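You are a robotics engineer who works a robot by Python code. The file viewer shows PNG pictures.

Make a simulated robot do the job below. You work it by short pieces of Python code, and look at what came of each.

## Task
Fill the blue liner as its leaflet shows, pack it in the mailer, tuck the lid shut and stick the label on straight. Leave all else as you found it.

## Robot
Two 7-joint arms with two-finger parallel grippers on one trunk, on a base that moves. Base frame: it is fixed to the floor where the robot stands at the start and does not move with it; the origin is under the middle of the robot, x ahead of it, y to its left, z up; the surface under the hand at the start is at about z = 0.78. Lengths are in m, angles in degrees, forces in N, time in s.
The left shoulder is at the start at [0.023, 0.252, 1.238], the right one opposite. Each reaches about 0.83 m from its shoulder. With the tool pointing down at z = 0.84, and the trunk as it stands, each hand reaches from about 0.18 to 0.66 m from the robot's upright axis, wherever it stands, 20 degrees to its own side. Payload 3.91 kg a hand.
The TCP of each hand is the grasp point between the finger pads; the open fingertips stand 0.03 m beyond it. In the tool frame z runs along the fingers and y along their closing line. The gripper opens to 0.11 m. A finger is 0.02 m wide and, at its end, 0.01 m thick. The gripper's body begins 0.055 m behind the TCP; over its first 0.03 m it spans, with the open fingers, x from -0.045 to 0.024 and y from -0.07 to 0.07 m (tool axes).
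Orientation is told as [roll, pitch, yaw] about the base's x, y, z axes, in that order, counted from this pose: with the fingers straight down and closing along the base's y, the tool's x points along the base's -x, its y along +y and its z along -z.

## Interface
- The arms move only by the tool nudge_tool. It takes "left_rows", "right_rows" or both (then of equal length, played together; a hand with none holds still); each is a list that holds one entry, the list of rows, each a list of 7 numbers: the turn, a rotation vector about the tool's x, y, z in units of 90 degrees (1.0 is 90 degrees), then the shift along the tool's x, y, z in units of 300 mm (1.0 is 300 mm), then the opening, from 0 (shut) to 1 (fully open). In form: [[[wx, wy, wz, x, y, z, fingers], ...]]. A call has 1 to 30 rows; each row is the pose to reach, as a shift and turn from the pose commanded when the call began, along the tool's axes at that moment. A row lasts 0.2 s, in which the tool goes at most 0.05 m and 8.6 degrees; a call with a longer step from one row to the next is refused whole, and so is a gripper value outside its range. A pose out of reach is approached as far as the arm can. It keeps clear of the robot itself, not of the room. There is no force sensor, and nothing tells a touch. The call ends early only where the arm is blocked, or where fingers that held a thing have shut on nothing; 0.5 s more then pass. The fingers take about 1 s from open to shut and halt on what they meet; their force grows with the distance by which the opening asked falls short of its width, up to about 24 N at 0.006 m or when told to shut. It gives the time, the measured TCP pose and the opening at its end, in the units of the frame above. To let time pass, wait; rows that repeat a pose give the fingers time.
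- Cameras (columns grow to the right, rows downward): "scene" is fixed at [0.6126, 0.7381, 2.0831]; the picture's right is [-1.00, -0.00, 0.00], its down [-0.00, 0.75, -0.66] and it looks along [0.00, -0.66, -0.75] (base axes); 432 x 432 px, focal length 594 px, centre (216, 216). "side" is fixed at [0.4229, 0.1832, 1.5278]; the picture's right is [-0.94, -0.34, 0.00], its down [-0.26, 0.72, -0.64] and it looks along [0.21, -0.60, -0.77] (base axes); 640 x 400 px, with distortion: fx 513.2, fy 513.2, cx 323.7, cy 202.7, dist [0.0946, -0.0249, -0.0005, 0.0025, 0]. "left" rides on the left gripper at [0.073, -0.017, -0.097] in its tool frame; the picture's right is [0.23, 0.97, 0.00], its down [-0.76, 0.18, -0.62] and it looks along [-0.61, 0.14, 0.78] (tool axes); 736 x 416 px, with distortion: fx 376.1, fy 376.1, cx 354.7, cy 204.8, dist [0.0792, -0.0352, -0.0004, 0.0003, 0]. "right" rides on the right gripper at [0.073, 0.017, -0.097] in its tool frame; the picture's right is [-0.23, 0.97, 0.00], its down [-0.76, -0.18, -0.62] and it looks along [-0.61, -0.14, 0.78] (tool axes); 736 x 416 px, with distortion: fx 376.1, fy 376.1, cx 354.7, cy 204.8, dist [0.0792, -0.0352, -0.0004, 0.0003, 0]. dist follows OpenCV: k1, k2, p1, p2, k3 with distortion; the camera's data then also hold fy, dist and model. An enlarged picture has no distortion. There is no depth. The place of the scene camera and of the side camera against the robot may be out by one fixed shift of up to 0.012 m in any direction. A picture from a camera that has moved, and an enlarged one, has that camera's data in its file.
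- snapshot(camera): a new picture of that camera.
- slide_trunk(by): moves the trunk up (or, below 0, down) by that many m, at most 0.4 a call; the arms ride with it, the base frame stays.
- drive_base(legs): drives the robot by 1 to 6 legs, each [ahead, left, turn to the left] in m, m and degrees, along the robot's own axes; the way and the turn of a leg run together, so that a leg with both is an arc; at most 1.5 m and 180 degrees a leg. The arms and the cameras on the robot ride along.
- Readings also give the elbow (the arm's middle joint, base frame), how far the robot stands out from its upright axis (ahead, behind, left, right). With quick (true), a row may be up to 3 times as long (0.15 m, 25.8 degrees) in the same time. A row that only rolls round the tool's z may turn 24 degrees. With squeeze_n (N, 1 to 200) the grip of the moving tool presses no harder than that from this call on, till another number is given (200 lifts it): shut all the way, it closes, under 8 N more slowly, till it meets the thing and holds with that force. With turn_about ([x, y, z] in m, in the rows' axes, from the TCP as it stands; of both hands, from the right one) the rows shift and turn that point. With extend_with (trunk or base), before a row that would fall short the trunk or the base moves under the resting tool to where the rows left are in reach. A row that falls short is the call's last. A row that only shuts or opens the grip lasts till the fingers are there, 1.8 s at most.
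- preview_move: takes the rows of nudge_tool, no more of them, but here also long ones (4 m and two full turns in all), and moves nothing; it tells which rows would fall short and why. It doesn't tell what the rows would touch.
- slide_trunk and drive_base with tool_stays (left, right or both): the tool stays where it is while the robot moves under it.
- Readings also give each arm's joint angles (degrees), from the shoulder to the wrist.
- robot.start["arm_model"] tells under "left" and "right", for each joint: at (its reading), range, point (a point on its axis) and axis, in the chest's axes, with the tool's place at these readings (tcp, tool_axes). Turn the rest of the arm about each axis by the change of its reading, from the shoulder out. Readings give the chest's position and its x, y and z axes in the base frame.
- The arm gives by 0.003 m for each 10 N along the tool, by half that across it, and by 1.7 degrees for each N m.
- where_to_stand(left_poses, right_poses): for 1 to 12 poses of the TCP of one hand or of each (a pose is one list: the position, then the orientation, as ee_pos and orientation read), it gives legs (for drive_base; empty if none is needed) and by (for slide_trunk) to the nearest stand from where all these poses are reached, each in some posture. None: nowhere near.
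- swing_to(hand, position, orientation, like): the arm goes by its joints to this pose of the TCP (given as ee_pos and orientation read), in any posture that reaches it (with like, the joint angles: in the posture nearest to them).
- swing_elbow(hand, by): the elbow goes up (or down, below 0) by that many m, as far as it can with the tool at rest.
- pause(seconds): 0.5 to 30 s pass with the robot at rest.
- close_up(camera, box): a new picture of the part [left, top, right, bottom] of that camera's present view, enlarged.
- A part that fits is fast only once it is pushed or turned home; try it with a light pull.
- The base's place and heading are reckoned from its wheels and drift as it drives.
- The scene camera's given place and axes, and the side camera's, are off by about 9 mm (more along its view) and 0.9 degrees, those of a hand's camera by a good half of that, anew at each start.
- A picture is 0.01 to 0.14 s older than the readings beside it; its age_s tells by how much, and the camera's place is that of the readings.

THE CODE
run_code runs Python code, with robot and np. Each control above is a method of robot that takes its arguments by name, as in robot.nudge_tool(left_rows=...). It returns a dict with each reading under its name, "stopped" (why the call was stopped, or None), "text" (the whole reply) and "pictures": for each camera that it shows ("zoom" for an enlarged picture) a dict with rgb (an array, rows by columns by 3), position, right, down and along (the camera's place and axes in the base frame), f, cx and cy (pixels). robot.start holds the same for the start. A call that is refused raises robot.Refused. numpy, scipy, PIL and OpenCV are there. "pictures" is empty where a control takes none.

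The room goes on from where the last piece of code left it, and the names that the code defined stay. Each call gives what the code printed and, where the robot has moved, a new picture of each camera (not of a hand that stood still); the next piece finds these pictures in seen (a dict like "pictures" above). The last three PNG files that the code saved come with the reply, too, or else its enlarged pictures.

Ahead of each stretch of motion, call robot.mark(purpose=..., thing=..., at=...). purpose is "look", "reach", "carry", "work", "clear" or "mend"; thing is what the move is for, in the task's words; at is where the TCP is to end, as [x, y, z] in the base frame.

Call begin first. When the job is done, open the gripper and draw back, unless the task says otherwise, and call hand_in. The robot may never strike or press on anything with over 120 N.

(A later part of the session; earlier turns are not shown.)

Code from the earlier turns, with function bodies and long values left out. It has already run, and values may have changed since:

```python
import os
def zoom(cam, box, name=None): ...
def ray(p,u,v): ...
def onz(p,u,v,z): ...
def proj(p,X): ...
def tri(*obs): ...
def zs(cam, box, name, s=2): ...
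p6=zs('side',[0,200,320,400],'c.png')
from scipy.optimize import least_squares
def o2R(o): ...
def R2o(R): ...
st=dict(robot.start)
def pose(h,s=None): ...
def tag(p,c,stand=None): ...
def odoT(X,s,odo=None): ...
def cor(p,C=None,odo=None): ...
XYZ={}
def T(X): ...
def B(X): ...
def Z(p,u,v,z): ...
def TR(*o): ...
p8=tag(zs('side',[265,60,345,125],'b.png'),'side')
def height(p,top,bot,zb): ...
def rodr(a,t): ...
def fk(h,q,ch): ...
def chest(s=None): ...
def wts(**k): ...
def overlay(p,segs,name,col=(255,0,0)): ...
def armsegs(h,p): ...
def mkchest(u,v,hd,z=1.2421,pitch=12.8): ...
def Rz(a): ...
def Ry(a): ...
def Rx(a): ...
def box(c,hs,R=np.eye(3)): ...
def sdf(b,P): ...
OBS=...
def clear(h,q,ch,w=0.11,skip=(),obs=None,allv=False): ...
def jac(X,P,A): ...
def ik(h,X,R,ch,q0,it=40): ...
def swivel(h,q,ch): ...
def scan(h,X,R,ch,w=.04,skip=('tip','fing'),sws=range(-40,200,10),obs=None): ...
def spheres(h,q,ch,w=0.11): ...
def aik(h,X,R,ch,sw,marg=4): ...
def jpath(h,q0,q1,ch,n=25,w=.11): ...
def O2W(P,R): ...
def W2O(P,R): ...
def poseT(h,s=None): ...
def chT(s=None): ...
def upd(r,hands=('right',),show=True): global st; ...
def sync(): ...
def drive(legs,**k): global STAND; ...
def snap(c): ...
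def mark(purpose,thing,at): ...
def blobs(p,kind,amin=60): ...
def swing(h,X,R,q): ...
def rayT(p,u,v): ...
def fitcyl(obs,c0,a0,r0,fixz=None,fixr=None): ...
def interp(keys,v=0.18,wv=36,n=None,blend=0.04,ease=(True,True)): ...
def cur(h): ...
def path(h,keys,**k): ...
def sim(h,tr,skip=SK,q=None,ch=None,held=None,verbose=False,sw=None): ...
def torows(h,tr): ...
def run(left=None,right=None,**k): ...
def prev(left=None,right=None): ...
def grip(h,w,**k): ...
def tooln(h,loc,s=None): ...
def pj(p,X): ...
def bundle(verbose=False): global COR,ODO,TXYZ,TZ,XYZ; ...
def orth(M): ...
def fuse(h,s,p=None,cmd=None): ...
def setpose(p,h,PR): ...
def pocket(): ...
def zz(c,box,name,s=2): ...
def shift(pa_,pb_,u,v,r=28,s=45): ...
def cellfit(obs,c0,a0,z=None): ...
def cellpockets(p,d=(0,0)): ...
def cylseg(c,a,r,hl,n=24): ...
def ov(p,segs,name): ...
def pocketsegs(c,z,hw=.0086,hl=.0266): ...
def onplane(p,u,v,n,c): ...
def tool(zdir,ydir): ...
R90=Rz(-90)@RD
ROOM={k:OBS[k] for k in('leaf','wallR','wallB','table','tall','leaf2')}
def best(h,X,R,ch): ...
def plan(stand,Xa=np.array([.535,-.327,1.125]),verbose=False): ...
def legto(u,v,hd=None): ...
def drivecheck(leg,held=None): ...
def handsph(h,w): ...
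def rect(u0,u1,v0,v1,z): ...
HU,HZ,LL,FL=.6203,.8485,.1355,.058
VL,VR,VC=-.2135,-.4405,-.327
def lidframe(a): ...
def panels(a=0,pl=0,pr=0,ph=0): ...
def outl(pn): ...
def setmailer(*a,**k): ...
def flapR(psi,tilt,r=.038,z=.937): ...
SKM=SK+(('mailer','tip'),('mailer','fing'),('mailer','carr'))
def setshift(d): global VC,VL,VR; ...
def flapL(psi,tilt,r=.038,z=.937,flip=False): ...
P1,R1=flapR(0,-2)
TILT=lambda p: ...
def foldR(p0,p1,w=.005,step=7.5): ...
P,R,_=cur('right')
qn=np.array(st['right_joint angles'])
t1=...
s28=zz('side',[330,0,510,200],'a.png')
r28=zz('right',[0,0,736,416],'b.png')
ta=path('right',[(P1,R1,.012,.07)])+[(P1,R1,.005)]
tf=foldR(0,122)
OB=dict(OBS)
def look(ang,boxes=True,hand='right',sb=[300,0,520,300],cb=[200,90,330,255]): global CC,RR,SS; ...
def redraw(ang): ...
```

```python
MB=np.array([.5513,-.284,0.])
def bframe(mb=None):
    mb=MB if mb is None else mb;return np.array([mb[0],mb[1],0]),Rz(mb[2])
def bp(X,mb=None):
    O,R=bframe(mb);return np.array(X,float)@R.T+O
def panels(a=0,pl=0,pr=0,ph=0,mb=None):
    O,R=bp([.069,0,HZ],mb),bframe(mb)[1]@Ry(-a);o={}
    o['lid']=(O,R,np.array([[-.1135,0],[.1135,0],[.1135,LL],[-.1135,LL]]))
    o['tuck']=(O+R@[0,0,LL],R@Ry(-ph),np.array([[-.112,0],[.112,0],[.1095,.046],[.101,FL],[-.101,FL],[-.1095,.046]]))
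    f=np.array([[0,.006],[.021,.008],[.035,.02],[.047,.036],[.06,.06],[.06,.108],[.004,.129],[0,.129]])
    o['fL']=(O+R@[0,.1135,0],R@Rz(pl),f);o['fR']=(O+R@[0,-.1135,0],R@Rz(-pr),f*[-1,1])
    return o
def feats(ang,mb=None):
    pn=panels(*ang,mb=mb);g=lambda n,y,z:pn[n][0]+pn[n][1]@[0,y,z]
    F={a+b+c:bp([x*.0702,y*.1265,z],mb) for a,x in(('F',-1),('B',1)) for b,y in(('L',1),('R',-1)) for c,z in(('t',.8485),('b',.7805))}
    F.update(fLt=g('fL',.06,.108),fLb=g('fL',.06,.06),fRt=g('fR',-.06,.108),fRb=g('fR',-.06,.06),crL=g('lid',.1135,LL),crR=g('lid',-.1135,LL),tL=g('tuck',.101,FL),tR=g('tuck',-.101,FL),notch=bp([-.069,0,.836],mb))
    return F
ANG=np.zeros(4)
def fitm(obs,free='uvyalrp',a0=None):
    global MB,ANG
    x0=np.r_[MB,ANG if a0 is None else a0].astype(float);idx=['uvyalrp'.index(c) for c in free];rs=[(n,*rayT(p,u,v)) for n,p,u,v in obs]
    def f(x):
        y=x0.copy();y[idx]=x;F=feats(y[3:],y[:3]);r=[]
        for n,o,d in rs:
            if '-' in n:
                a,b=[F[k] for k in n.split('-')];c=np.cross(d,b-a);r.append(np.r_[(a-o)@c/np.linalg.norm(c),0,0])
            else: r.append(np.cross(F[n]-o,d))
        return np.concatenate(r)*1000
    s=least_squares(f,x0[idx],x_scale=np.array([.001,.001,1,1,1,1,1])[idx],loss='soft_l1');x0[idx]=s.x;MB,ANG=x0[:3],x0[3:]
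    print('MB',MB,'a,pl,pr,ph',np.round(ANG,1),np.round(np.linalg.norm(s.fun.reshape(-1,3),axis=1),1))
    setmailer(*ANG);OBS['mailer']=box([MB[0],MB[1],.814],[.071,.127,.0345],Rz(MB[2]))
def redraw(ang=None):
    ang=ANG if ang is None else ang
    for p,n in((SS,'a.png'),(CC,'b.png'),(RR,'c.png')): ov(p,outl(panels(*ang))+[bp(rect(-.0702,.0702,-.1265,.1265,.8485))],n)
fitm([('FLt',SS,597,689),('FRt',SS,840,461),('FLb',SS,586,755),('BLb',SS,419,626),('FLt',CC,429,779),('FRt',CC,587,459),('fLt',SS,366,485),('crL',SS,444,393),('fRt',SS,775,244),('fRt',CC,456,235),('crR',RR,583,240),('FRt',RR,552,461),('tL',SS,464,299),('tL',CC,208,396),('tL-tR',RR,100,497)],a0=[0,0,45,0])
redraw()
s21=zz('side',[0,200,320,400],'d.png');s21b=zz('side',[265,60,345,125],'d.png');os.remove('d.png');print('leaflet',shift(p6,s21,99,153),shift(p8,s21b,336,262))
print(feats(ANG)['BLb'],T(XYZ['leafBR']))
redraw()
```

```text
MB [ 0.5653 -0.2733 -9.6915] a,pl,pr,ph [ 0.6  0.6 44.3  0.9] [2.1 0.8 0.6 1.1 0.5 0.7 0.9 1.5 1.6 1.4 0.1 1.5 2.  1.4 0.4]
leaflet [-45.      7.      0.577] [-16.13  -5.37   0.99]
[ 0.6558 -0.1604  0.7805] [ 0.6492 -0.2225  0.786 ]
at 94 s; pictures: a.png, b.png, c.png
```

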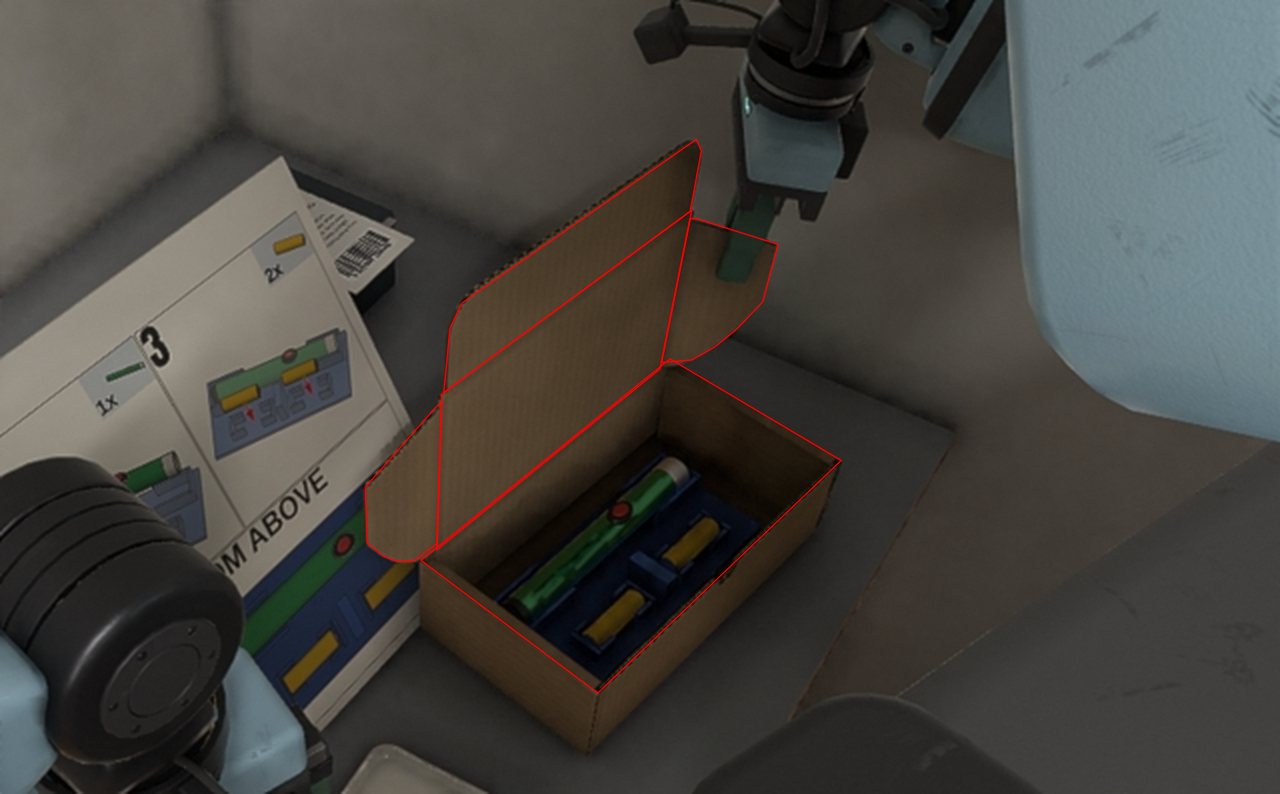

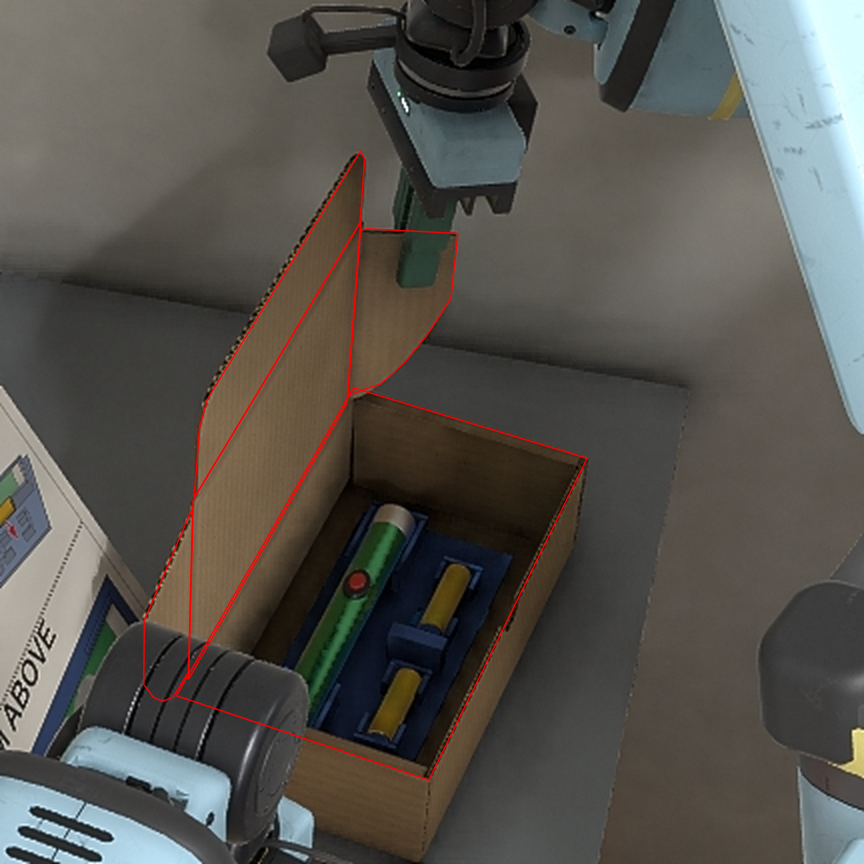

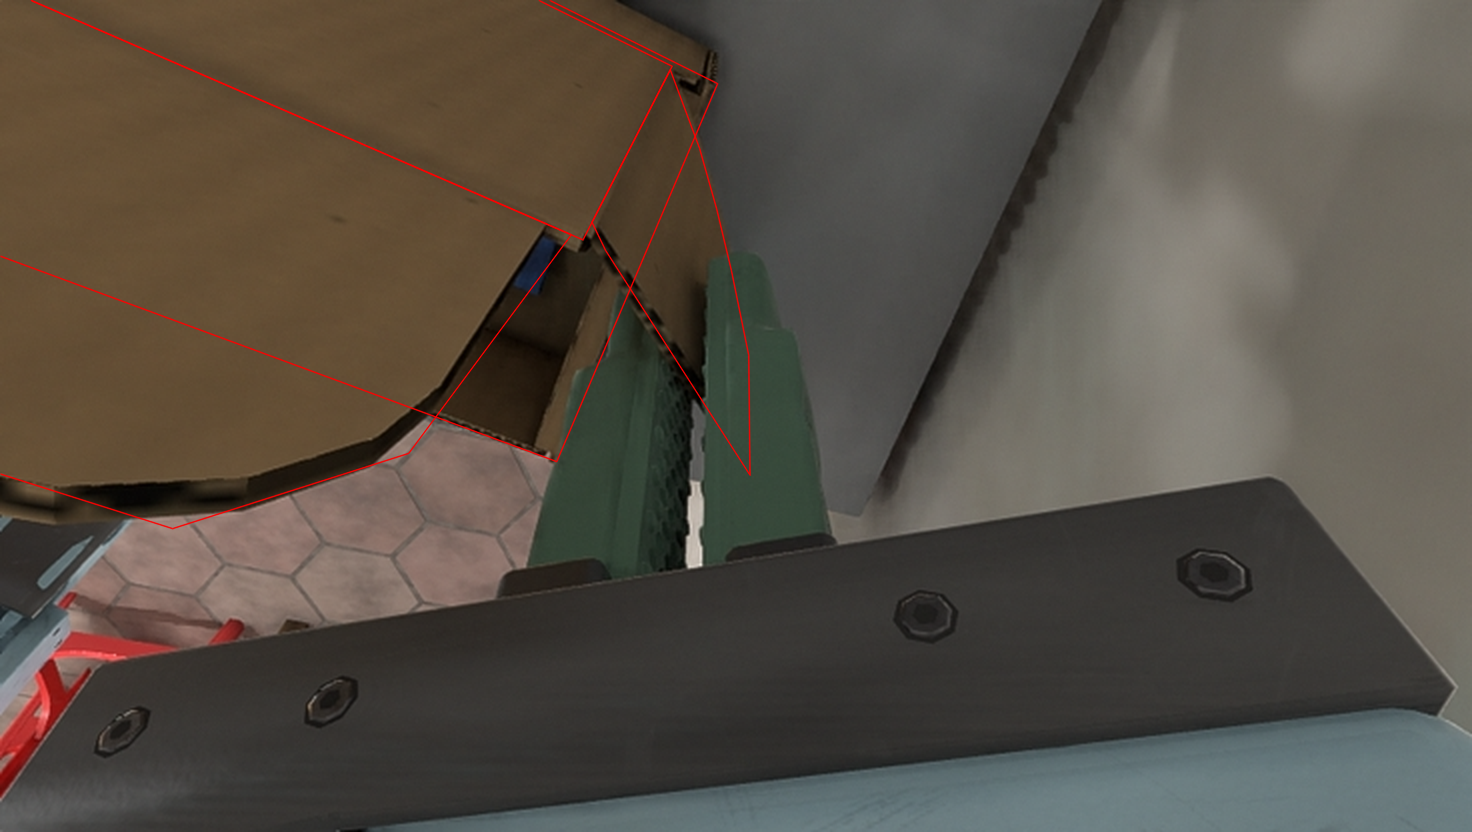

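```python
OBS['leaf']=ROOM['leaf']=box(OBS['leaf'][0]+[.003,0,0],OBS['leaf'][1],OBS['leaf'][2])
mark('mend','lid',cur('right')[0])
r=grip('right',.05)
look(ANG)
```

```text
right t 94.8 [ 0.583  -0.4177  0.967 ] [   0.     6.4 -151.9] w 0.0495 q [68.8, 41.2, -48.7, 81.5, -115.4, 95.9, -21.1] sw 119 (0.018, 'tuck', 'body')
  err mm [-0.8 -0.7  0.2] deg [-0.06  0.12  0.11]
at 95 s; pictures: scene, right, side, a.png, b.png, c.png
```

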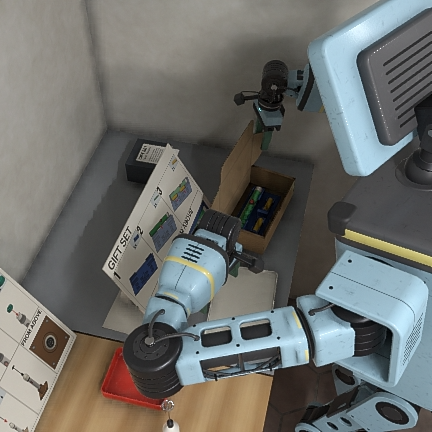

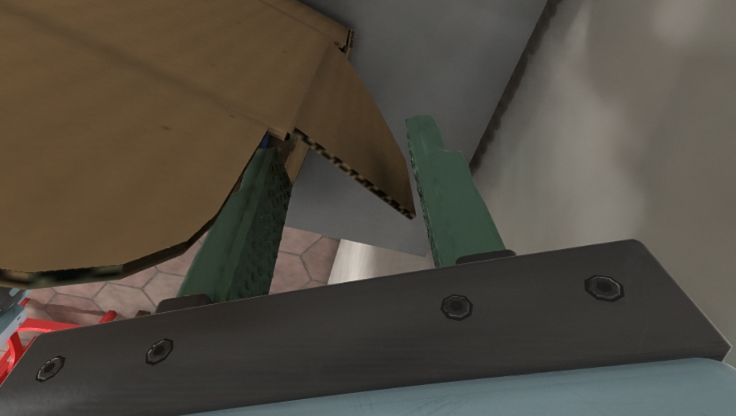

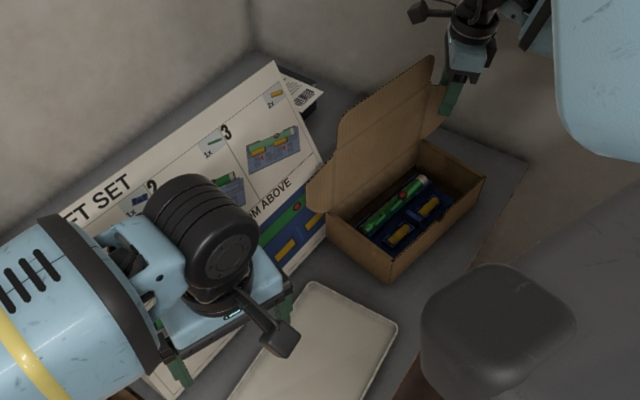

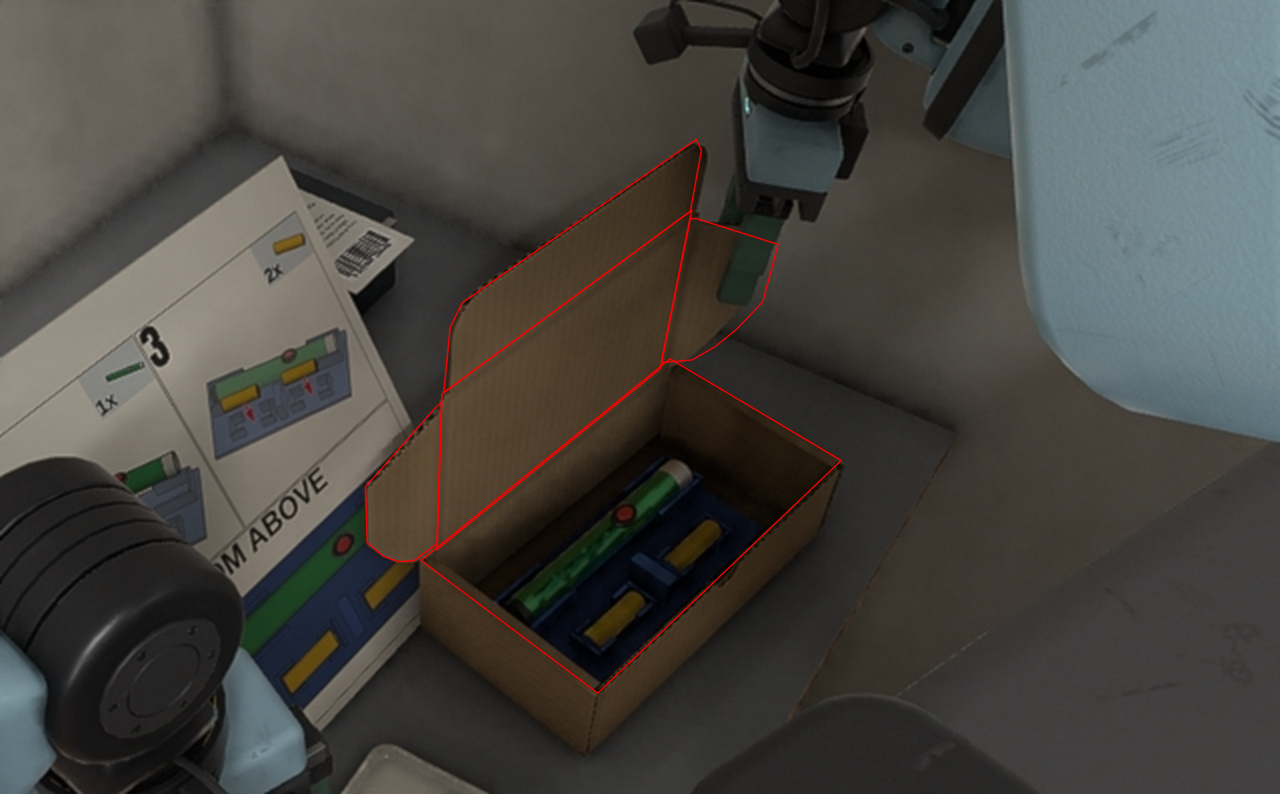

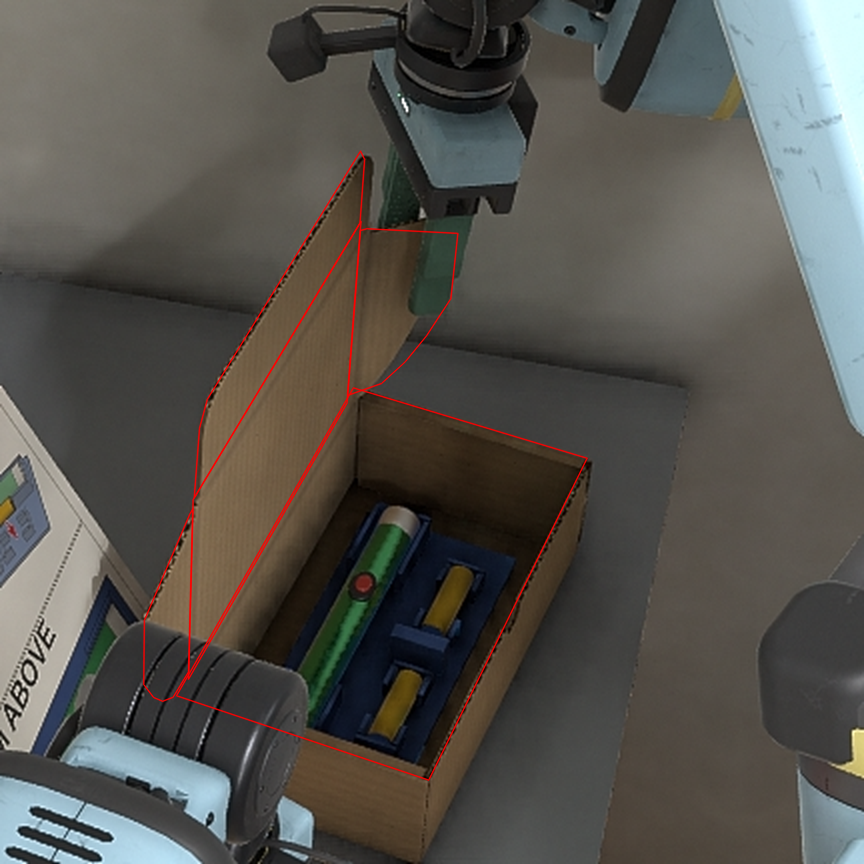

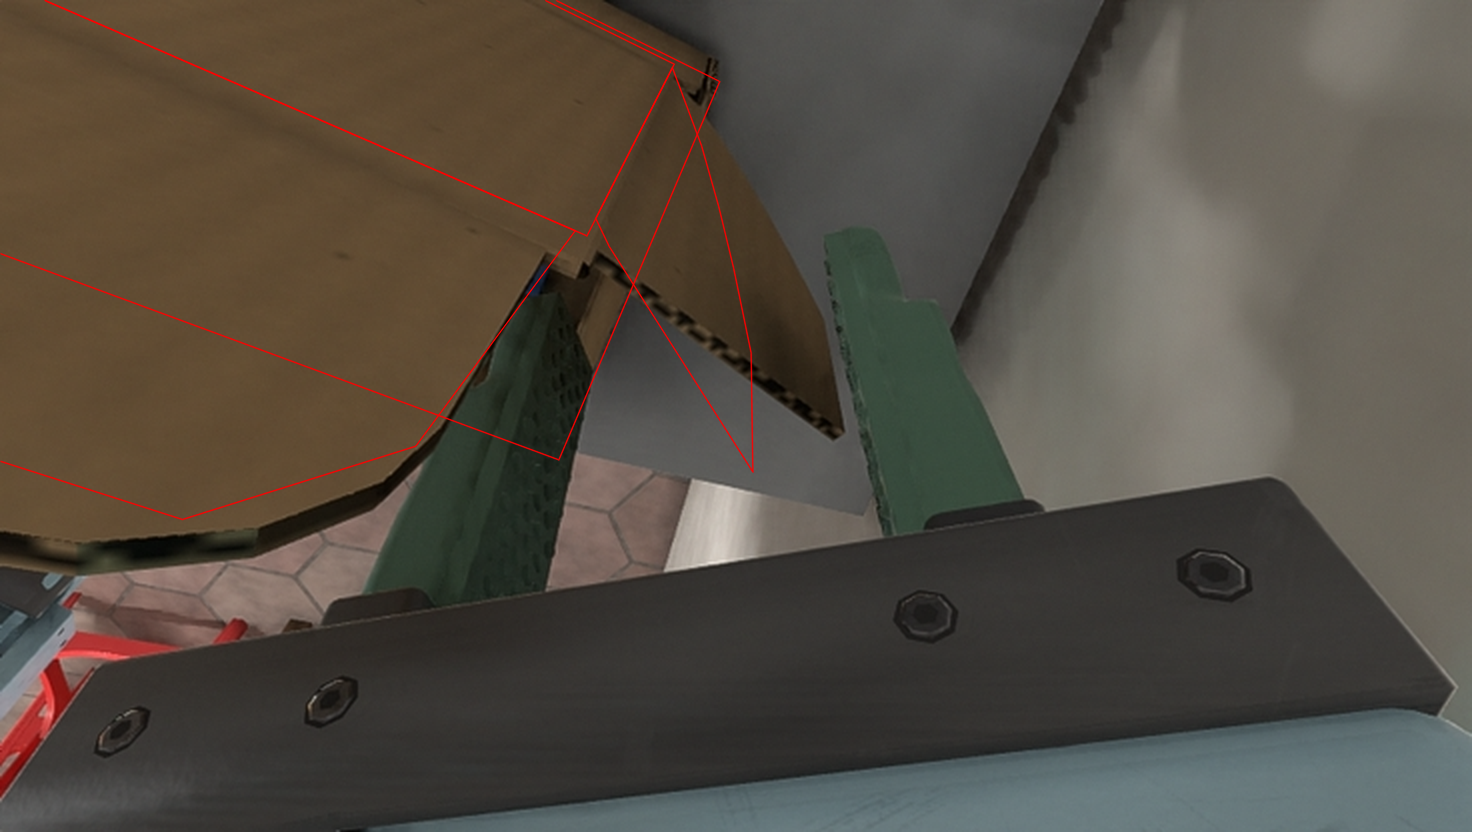

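```python
rz=zz('right',[340,90,500,250],'d.png')
fitm([('FLt',SS,599,691),('FRt',SS,844,465),('FLb',SS,587,756),('BLb',SS,419,626),('FLt',CC,430,782),('FRt',CC,592,463),('fLt',SS,365,484),('crL',SS,444,393),('fRt',RR,840,437),('fRb',RR,823,322),('crR',RR,585,268),('tL',SS,464,299),('tL',CC,208,396),('tL-tR',RR,100,548)])
P,R=poseT('right',RR['st']);F=feats(ANG)
for k in('fRt','fRb','crR'): print(k,R.T@(F[k]-P))
sz=zz('side',[410,60,490,130],'e.png')
```

```text
MB [  0.5631  -0.2728 -10.3787] a,pl,pr,ph [ 0.6 -0.8 23.4 -0. ] [2.2 1.  0.8 1.9 0.6 1.2 0.4 0.5 1.4 1.  0.6 1.5 0.9 1. ]
fRt [-0.0215  0.0228  0.0085]
fRb [-0.0265  0.0231  0.0563]
crR [ 0.034  -0.0058 -0.0131]
at 95 s; pictures: d.png, e.png
```

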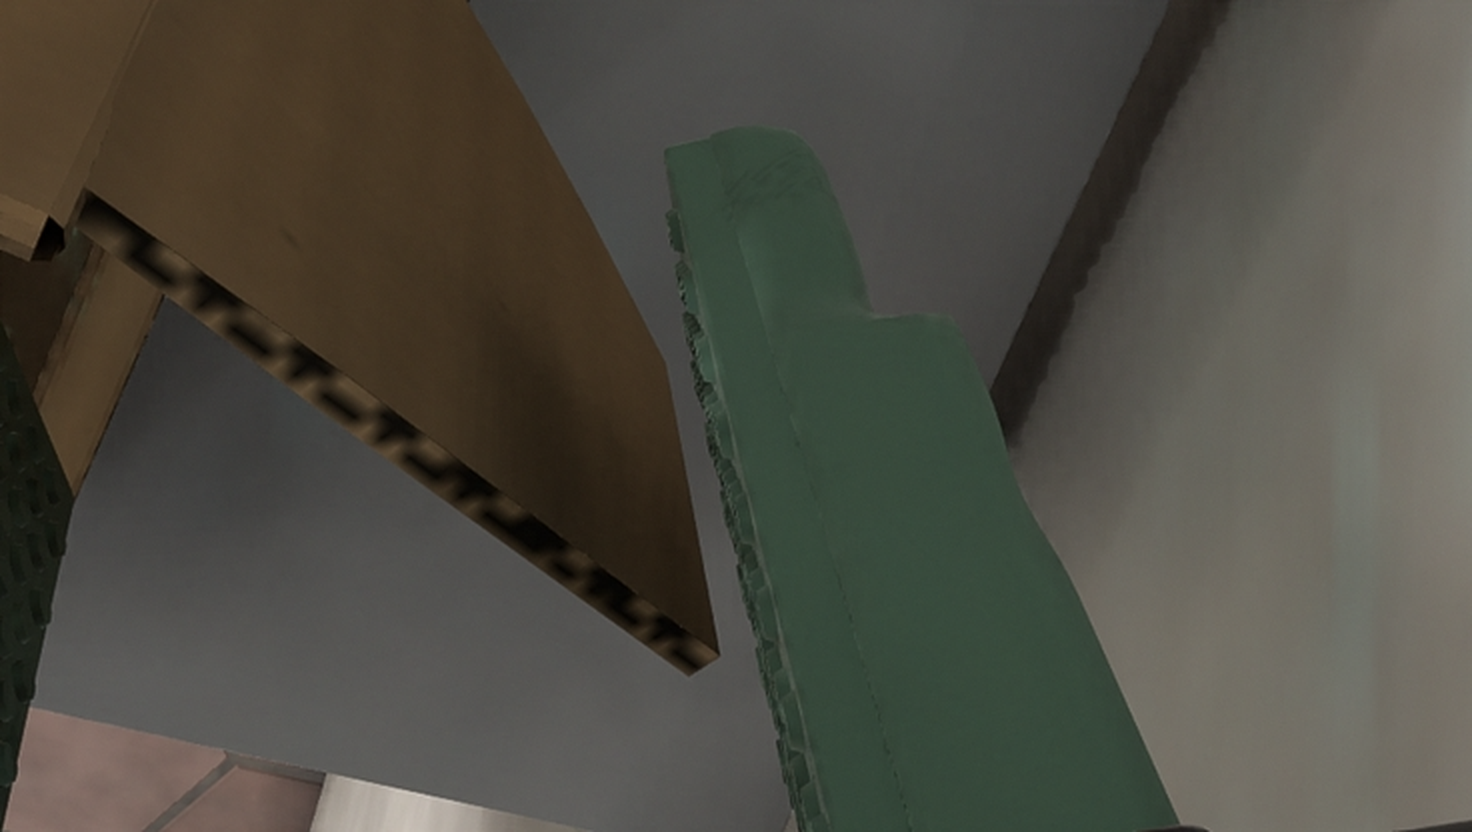

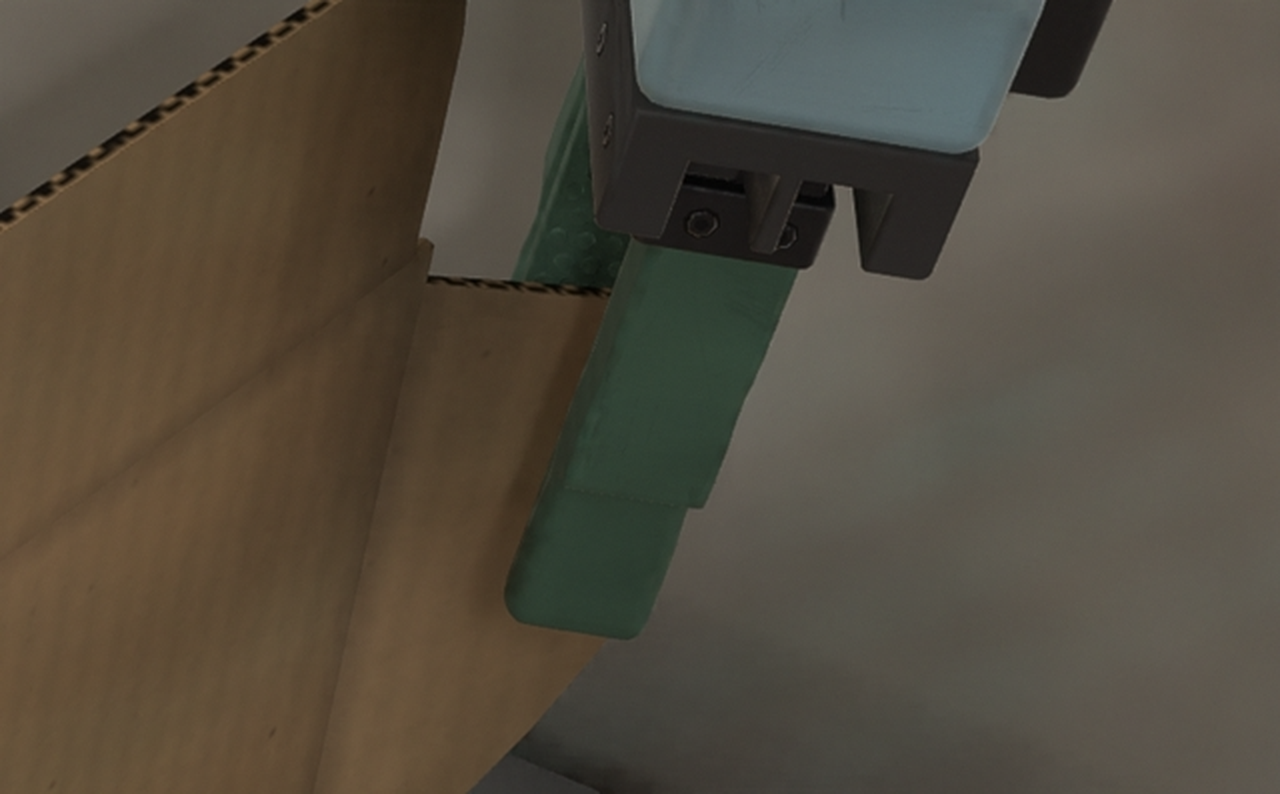

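```python
def flapP(h,psi,tilt,mb=None,r=.038,z=.937):
    sg=1 if h=='left' else -1;O,Rb=bframe(mb)
    R=Rb@Rz(sg*psi)@Rx(-sg*tilt)@R90;tip=bp([.069,sg*.1135,z],mb)+Rb@Rz(sg*psi)@[0,sg*r,0];return tip-.03*R[:,2],R
def armgap(ql,qr,wl=.02,wr=.02):
    a,na=spheres('left',ql,chT(),wl);b,nb=spheres('right',qr,chT(),wr)
    d=np.linalg.norm(a[:,None,:3]-b[None,:,:3],axis=2)-a[:,None,3]-b[None,:,3];i,j=np.unravel_index(d.argmin(),d.shape);return round(d.min(),3),na[i],nb[j]
PL,RL=flapP('left',0,25)
tl=path('left',[(PL-.055*RL[:,2]+[-.01,.03,0],RL,.03),(PL-.04*RL[:,2],RL,.026,.08)],v=.17,wv=38,blend=.05)
ql=sim('left',tl);qr=np.array(st['right_joint angles'])
for mb in(MB+[-.015,0,0],MB+[-.015,0,5]):
  q=ql.copy();q2=qr.copy()
  for psi,tl_,tr_ in((0,25,6),(30,25,6),(52,25,6),(75,24,12),(90,24,17),(105,24,22),(120,26,27),(130,30,31),(140,35,36)):
    setmailer(0,psi-8,psi-8,0,mb=mb);P,R=flapP('left',psi,tl_,mb);q,e=ik('left',P,R,chT(),q)
    P,R=flapP('right',max(psi,52),tr_,mb);q2,e2=ik('right',P,R,chT(),q2)
    print(psi,np.round(q),round(swivel('left',q,chT())),round(e,3),clear('left',q,chT(),.005,(('fL','tip'),('fL','fing'))),'|',np.round(q2),round(e2,3),clear('right',q2,chT(),.005,(('fR','tip'),('fR','fing'))),armgap(q,q2))
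setmailer(*ANG)
print(flapP('right',51.6,6.5)[0],cur('right')[0])
```

```text
left rows 16 min (0.013, 'fL', 'tip') at 14 sw [92, 92, 93, 94, 94, 96, 97, 97] 97 q [ 92.  21. -86.  87.  86. -66. -15.] err 0
0 [ 89.  18. -88.  86.  82. -62. -13.] 97 0 (0.029, 'fL', 'carr') | [  66.   45.  -48.   87. -114.   96.  -19.] 0 (0.023, 'tuck', 'body') (np.float64(0.243), 'body', 'body')
30 [ 89.  17. -91.  97.  63. -65.  35.] 96 0 (0.029, 'fL', 'carr') | [  66.   45.  -48.   87. -114.   96.  -19.] 0 (0.023, 'tuck', 'body') (np.float64(0.221), 'body', 'body')
52 [ 88.  12. -91.  98.  53. -76.  63.] 97 0 (0.029, 'fL', 'carr') | [  66.   45.  -48.   87. -114.   96.  -19.] 0 (0.023, 'tuck', 'body') (np.float64(0.192), 'body', 'body')
75 [ 87.   3. -90.  92.  50. -88.  85.] 100 0 (0.029, 'fL', 'carr') | [  60.   47.  -44.   97. -118.   92.    8.] 0 (0.024, 'wallR', 'elb') (np.float64(0.143), 'body', 'body')
90 [ 86.  -2. -89.  85.  49. -94.  98.] 103 0 (0.029, 'fL', 'carr') | [  56.   48.  -42.  104. -125.   90.   27.] 0 (0.026, 'wallR', 'elb') (np.float64(0.112), 'body', 'body')
105 [ 85.  -8. -87.  76.  49. -99. 108.] 105 0 (0.026, 'lid', 'tip') | [  54.   46.  -42.  109. -135.   91.   46.] 0 (0.026, 'lid', 'tip') (np.float64(0.056), 'wrist', 'wrist')
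120 [  85.  -15.  -86.   64.   48. -103.  118.] 106 0 (0.021, 'lid', 'tip') | [  53.   42.  -44.  111. -146.   96.   63.] 0 (0.021, 'lid', 'tip') (np.float64(-0.015), 'wrist', 'wrist')
130 [  85.  -22.  -87.   53.   46. -105.  123.] 106 0 (0.013, 'tuck', 'body') | [  54.   38.  -46.  111. -154.  101.   73.] 0 (0.014, 'tuck', 'body') (np.float64(-0.071), 'wrist', 'wrist')
140 [  86.  -23.  -89.   37.   46. -106.  127.] 102 0.153 (-0.015, 'tuck', 'flange') | [  54.   34.  -49.  109. -163.  107.   82.] 0 (0.004, 'tuck', 'body') (np.float64(-0.036), 'wrist', 'wrist')
0 [ 89.  20. -89.  92.  78. -62.  -2.] 96 0 (0.029, 'fL', 'carr') | [  68.   43.  -49.   84. -114.   96.  -24.] 0 (0.023, 'tuck', 'body') (np.float64(0.243), 'body', 'body')
30 [ 89.  17. -91. 101.  59. -68.  44.] 96 0 (0.029, 'fL', 'carr') | [  68.   43.  -49.   84. -114.   96.  -24.] 0 (0.023, 'tuck', 'body') (np.float64(0.221), 'body', 'body')
52 [ 88.  11. -91. 100.  51. -80.  70.] 98 0 (0.029, 'fL', 'carr') | [  68.   43.  -49.   84. -114.   96.  -24.] 0 (0.023, 'tuck', 'body') (np.float64(0.192), 'body', 'body')
75 [ 86.   2. -89.  93.  49. -91.  91.] 102 0 (0.029, 'fL', 'carr') | [  62.   46.  -44.   94. -118.   92.    2.] 0 (0.027, 'wallR', 'elb') (np.float64(0.143), 'body', 'body')
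90 [ 85.  -3. -88.  86.  49. -97. 103.] 104 0 (0.029, 'fL', 'carr') | [  58.   47.  -43.  101. -124.   89.   21.] 0 (0.028, 'lid', 'tip') (np.float64(0.112), 'body', 'body')
105 [  84.   -9.  -86.   76.   48. -102.  113.] 107 0 (0.026, 'lid', 'tip') | [  55.   46.  -43.  107. -133.   89.   40.] 0 (0.026, 'lid', 'tip') (np.float64(0.053), 'wrist', 'wrist')
120 [  84.  -16.  -85.   64.   47. -106.  122.] 108 0 (0.021, 'lid', 'tip') | [  54.   42.  -44.  110. -144.   94.   58.] 0 (0.021, 'lid', 'tip') (np.float64(-0.015), 'wrist', 'wrist')
130 [  84.  -23.  -85.   52.   46. -107.  127.] 108 0 (0.013, 'tuck', 'body') | [  54.   39.  -46.  110. -153.   98.   68.] 0 (0.014, 'tuck', 'body') (np.float64(-0.07), 'wrist', 'wrist')
140 [  85.  -23.  -88.   35.   47. -108.  130.] 103 0.172 (-0.026, 'tuck', 'flange') | [  54.   34.  -49.  109. -162.  104.   77.] 0 (0.004, 'tuck', 'body') (np.float64(-0.026), 'wrist', 'wrist')
[ 0.574  -0.4163  0.9668] [ 0.5837 -0.4169  0.9668]
at 95 s; pictures: none, as the robot has not moved
```

```python
PL,RL=flapP('left',0,22)
tl=path('left',[(PL-.06*RL[:,2]+[-.008,.03,0],RL,.03),(PL-.037*RL[:,2],RL,.026,.08)],v=.17,wv=38,blend=.05)
sim('left',tl);prev(left=tl)
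mark('reach','lid',PL)
r=run(left=tl)
look(ANG,hand='left')
```

```text
left rows 16 min (0.012, 'fL', 'tip') at 15 sw [92, 92, 93, 94, 94, 96, 97, 97] 97 q [ 92.  19. -86.  85.  85. -68. -14.] err 0
every row is in reach
left t 98.6 [ 0.6633 -0.1115  0.9988] [   0.2  -21.9 -100.6] w 0.0253 q [92.4, 18.9, -85.9, 84.9, 85.2, -68.4, -14.3] sw 97 (0.011, 'fL', 'tip')
  err mm [ 0.5  0.1 -0.3] deg [ 0.06 -0.2  -0.13]
at 99 s; pictures: scene, left, side, a.png, b.png, c.png
```

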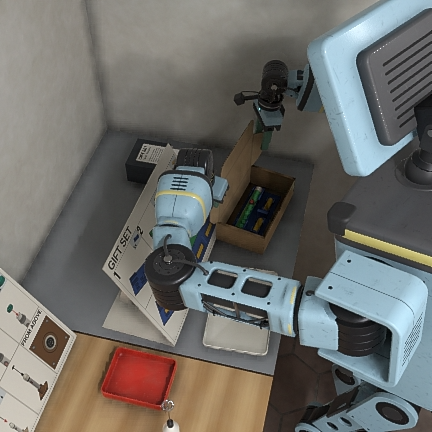

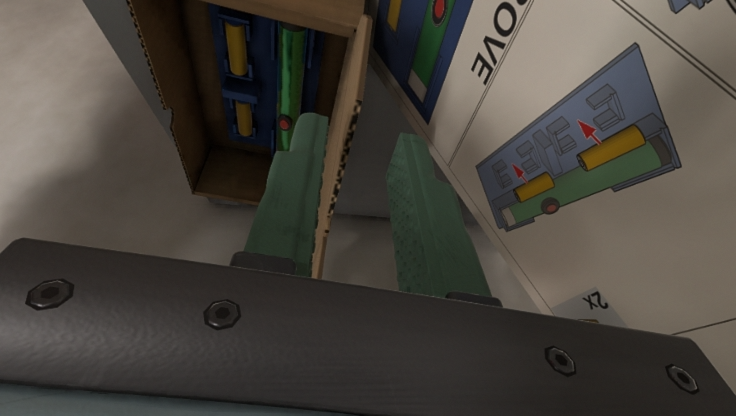

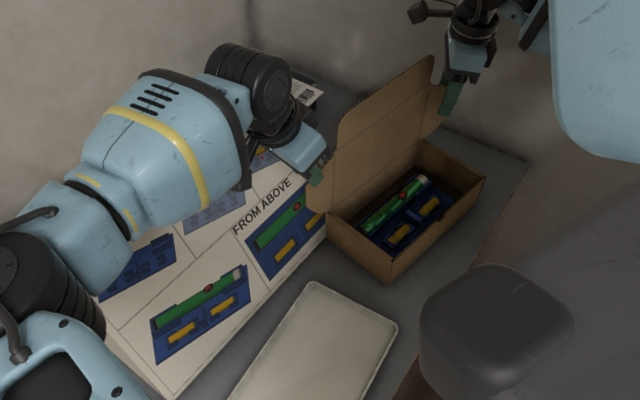

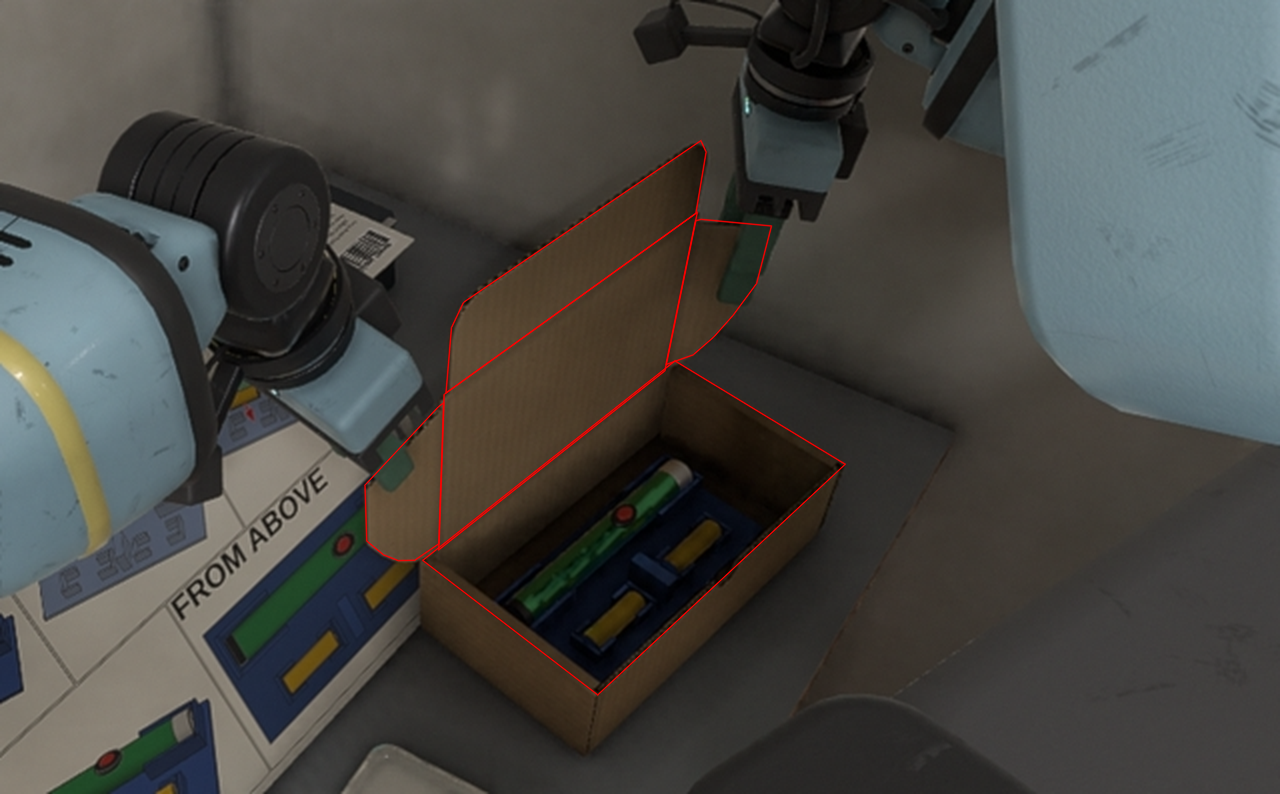

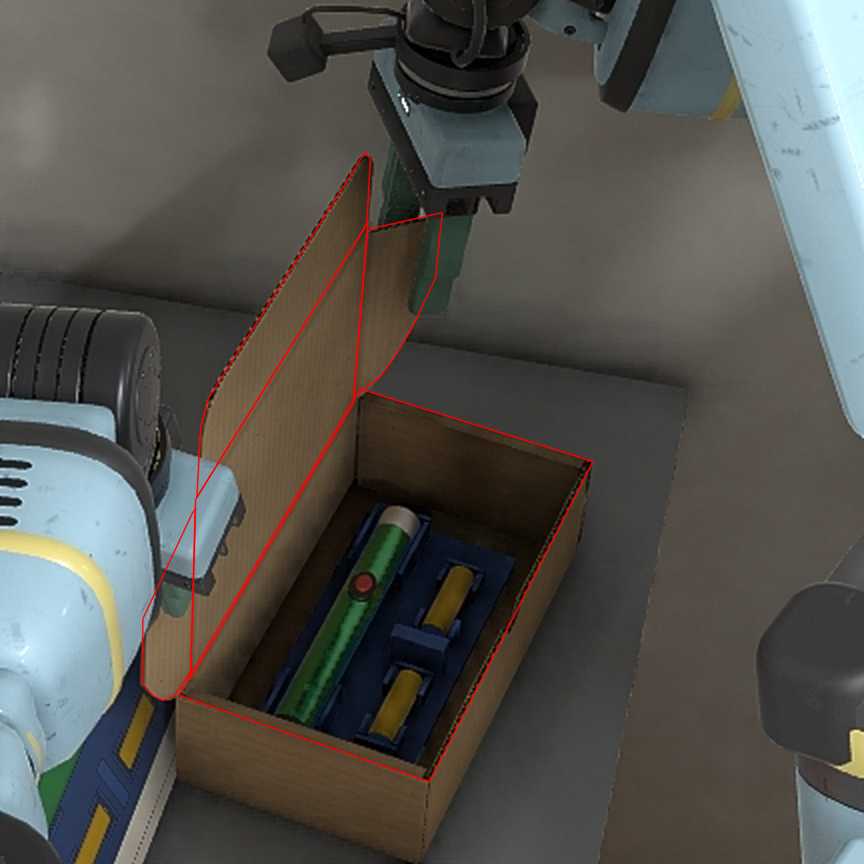

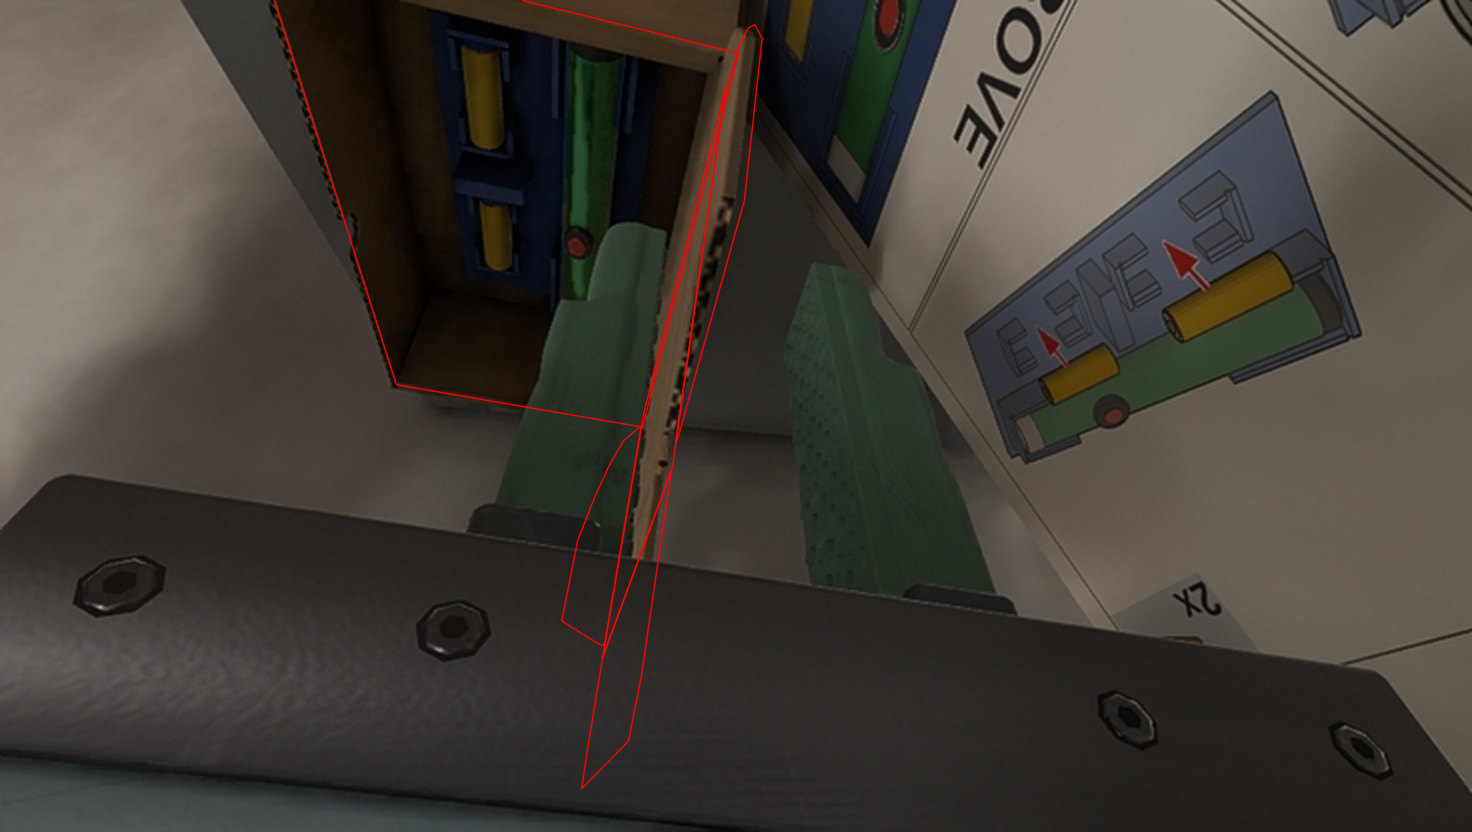

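```python
import inspect
print(MB,ANG)
print(cur('left'),cur('right'))
look(ANG,hand='left')
```

```text
[  0.5631  -0.2728 -10.3787] [ 0.6098 -0.7611 23.3655 -0.0473]
(array([ 0.6628, -0.1115,  0.9991]), array([[ 0.167 ,  0.9836, -0.0675],
       [ 0.912 , -0.1802, -0.3685],
       [-0.3746,  0.    , -0.9272]]), np.float64(0.026000000000000002)) (array([ 0.5837, -0.4169,  0.9668]), array([[ 0.8772,  0.4695,  0.1005],
       [ 0.4664, -0.8829,  0.0534],
       [ 0.1138,  0.    , -0.9935]]), 0.05)
at 99 s; pictures: a.png, b.png, c.png
```

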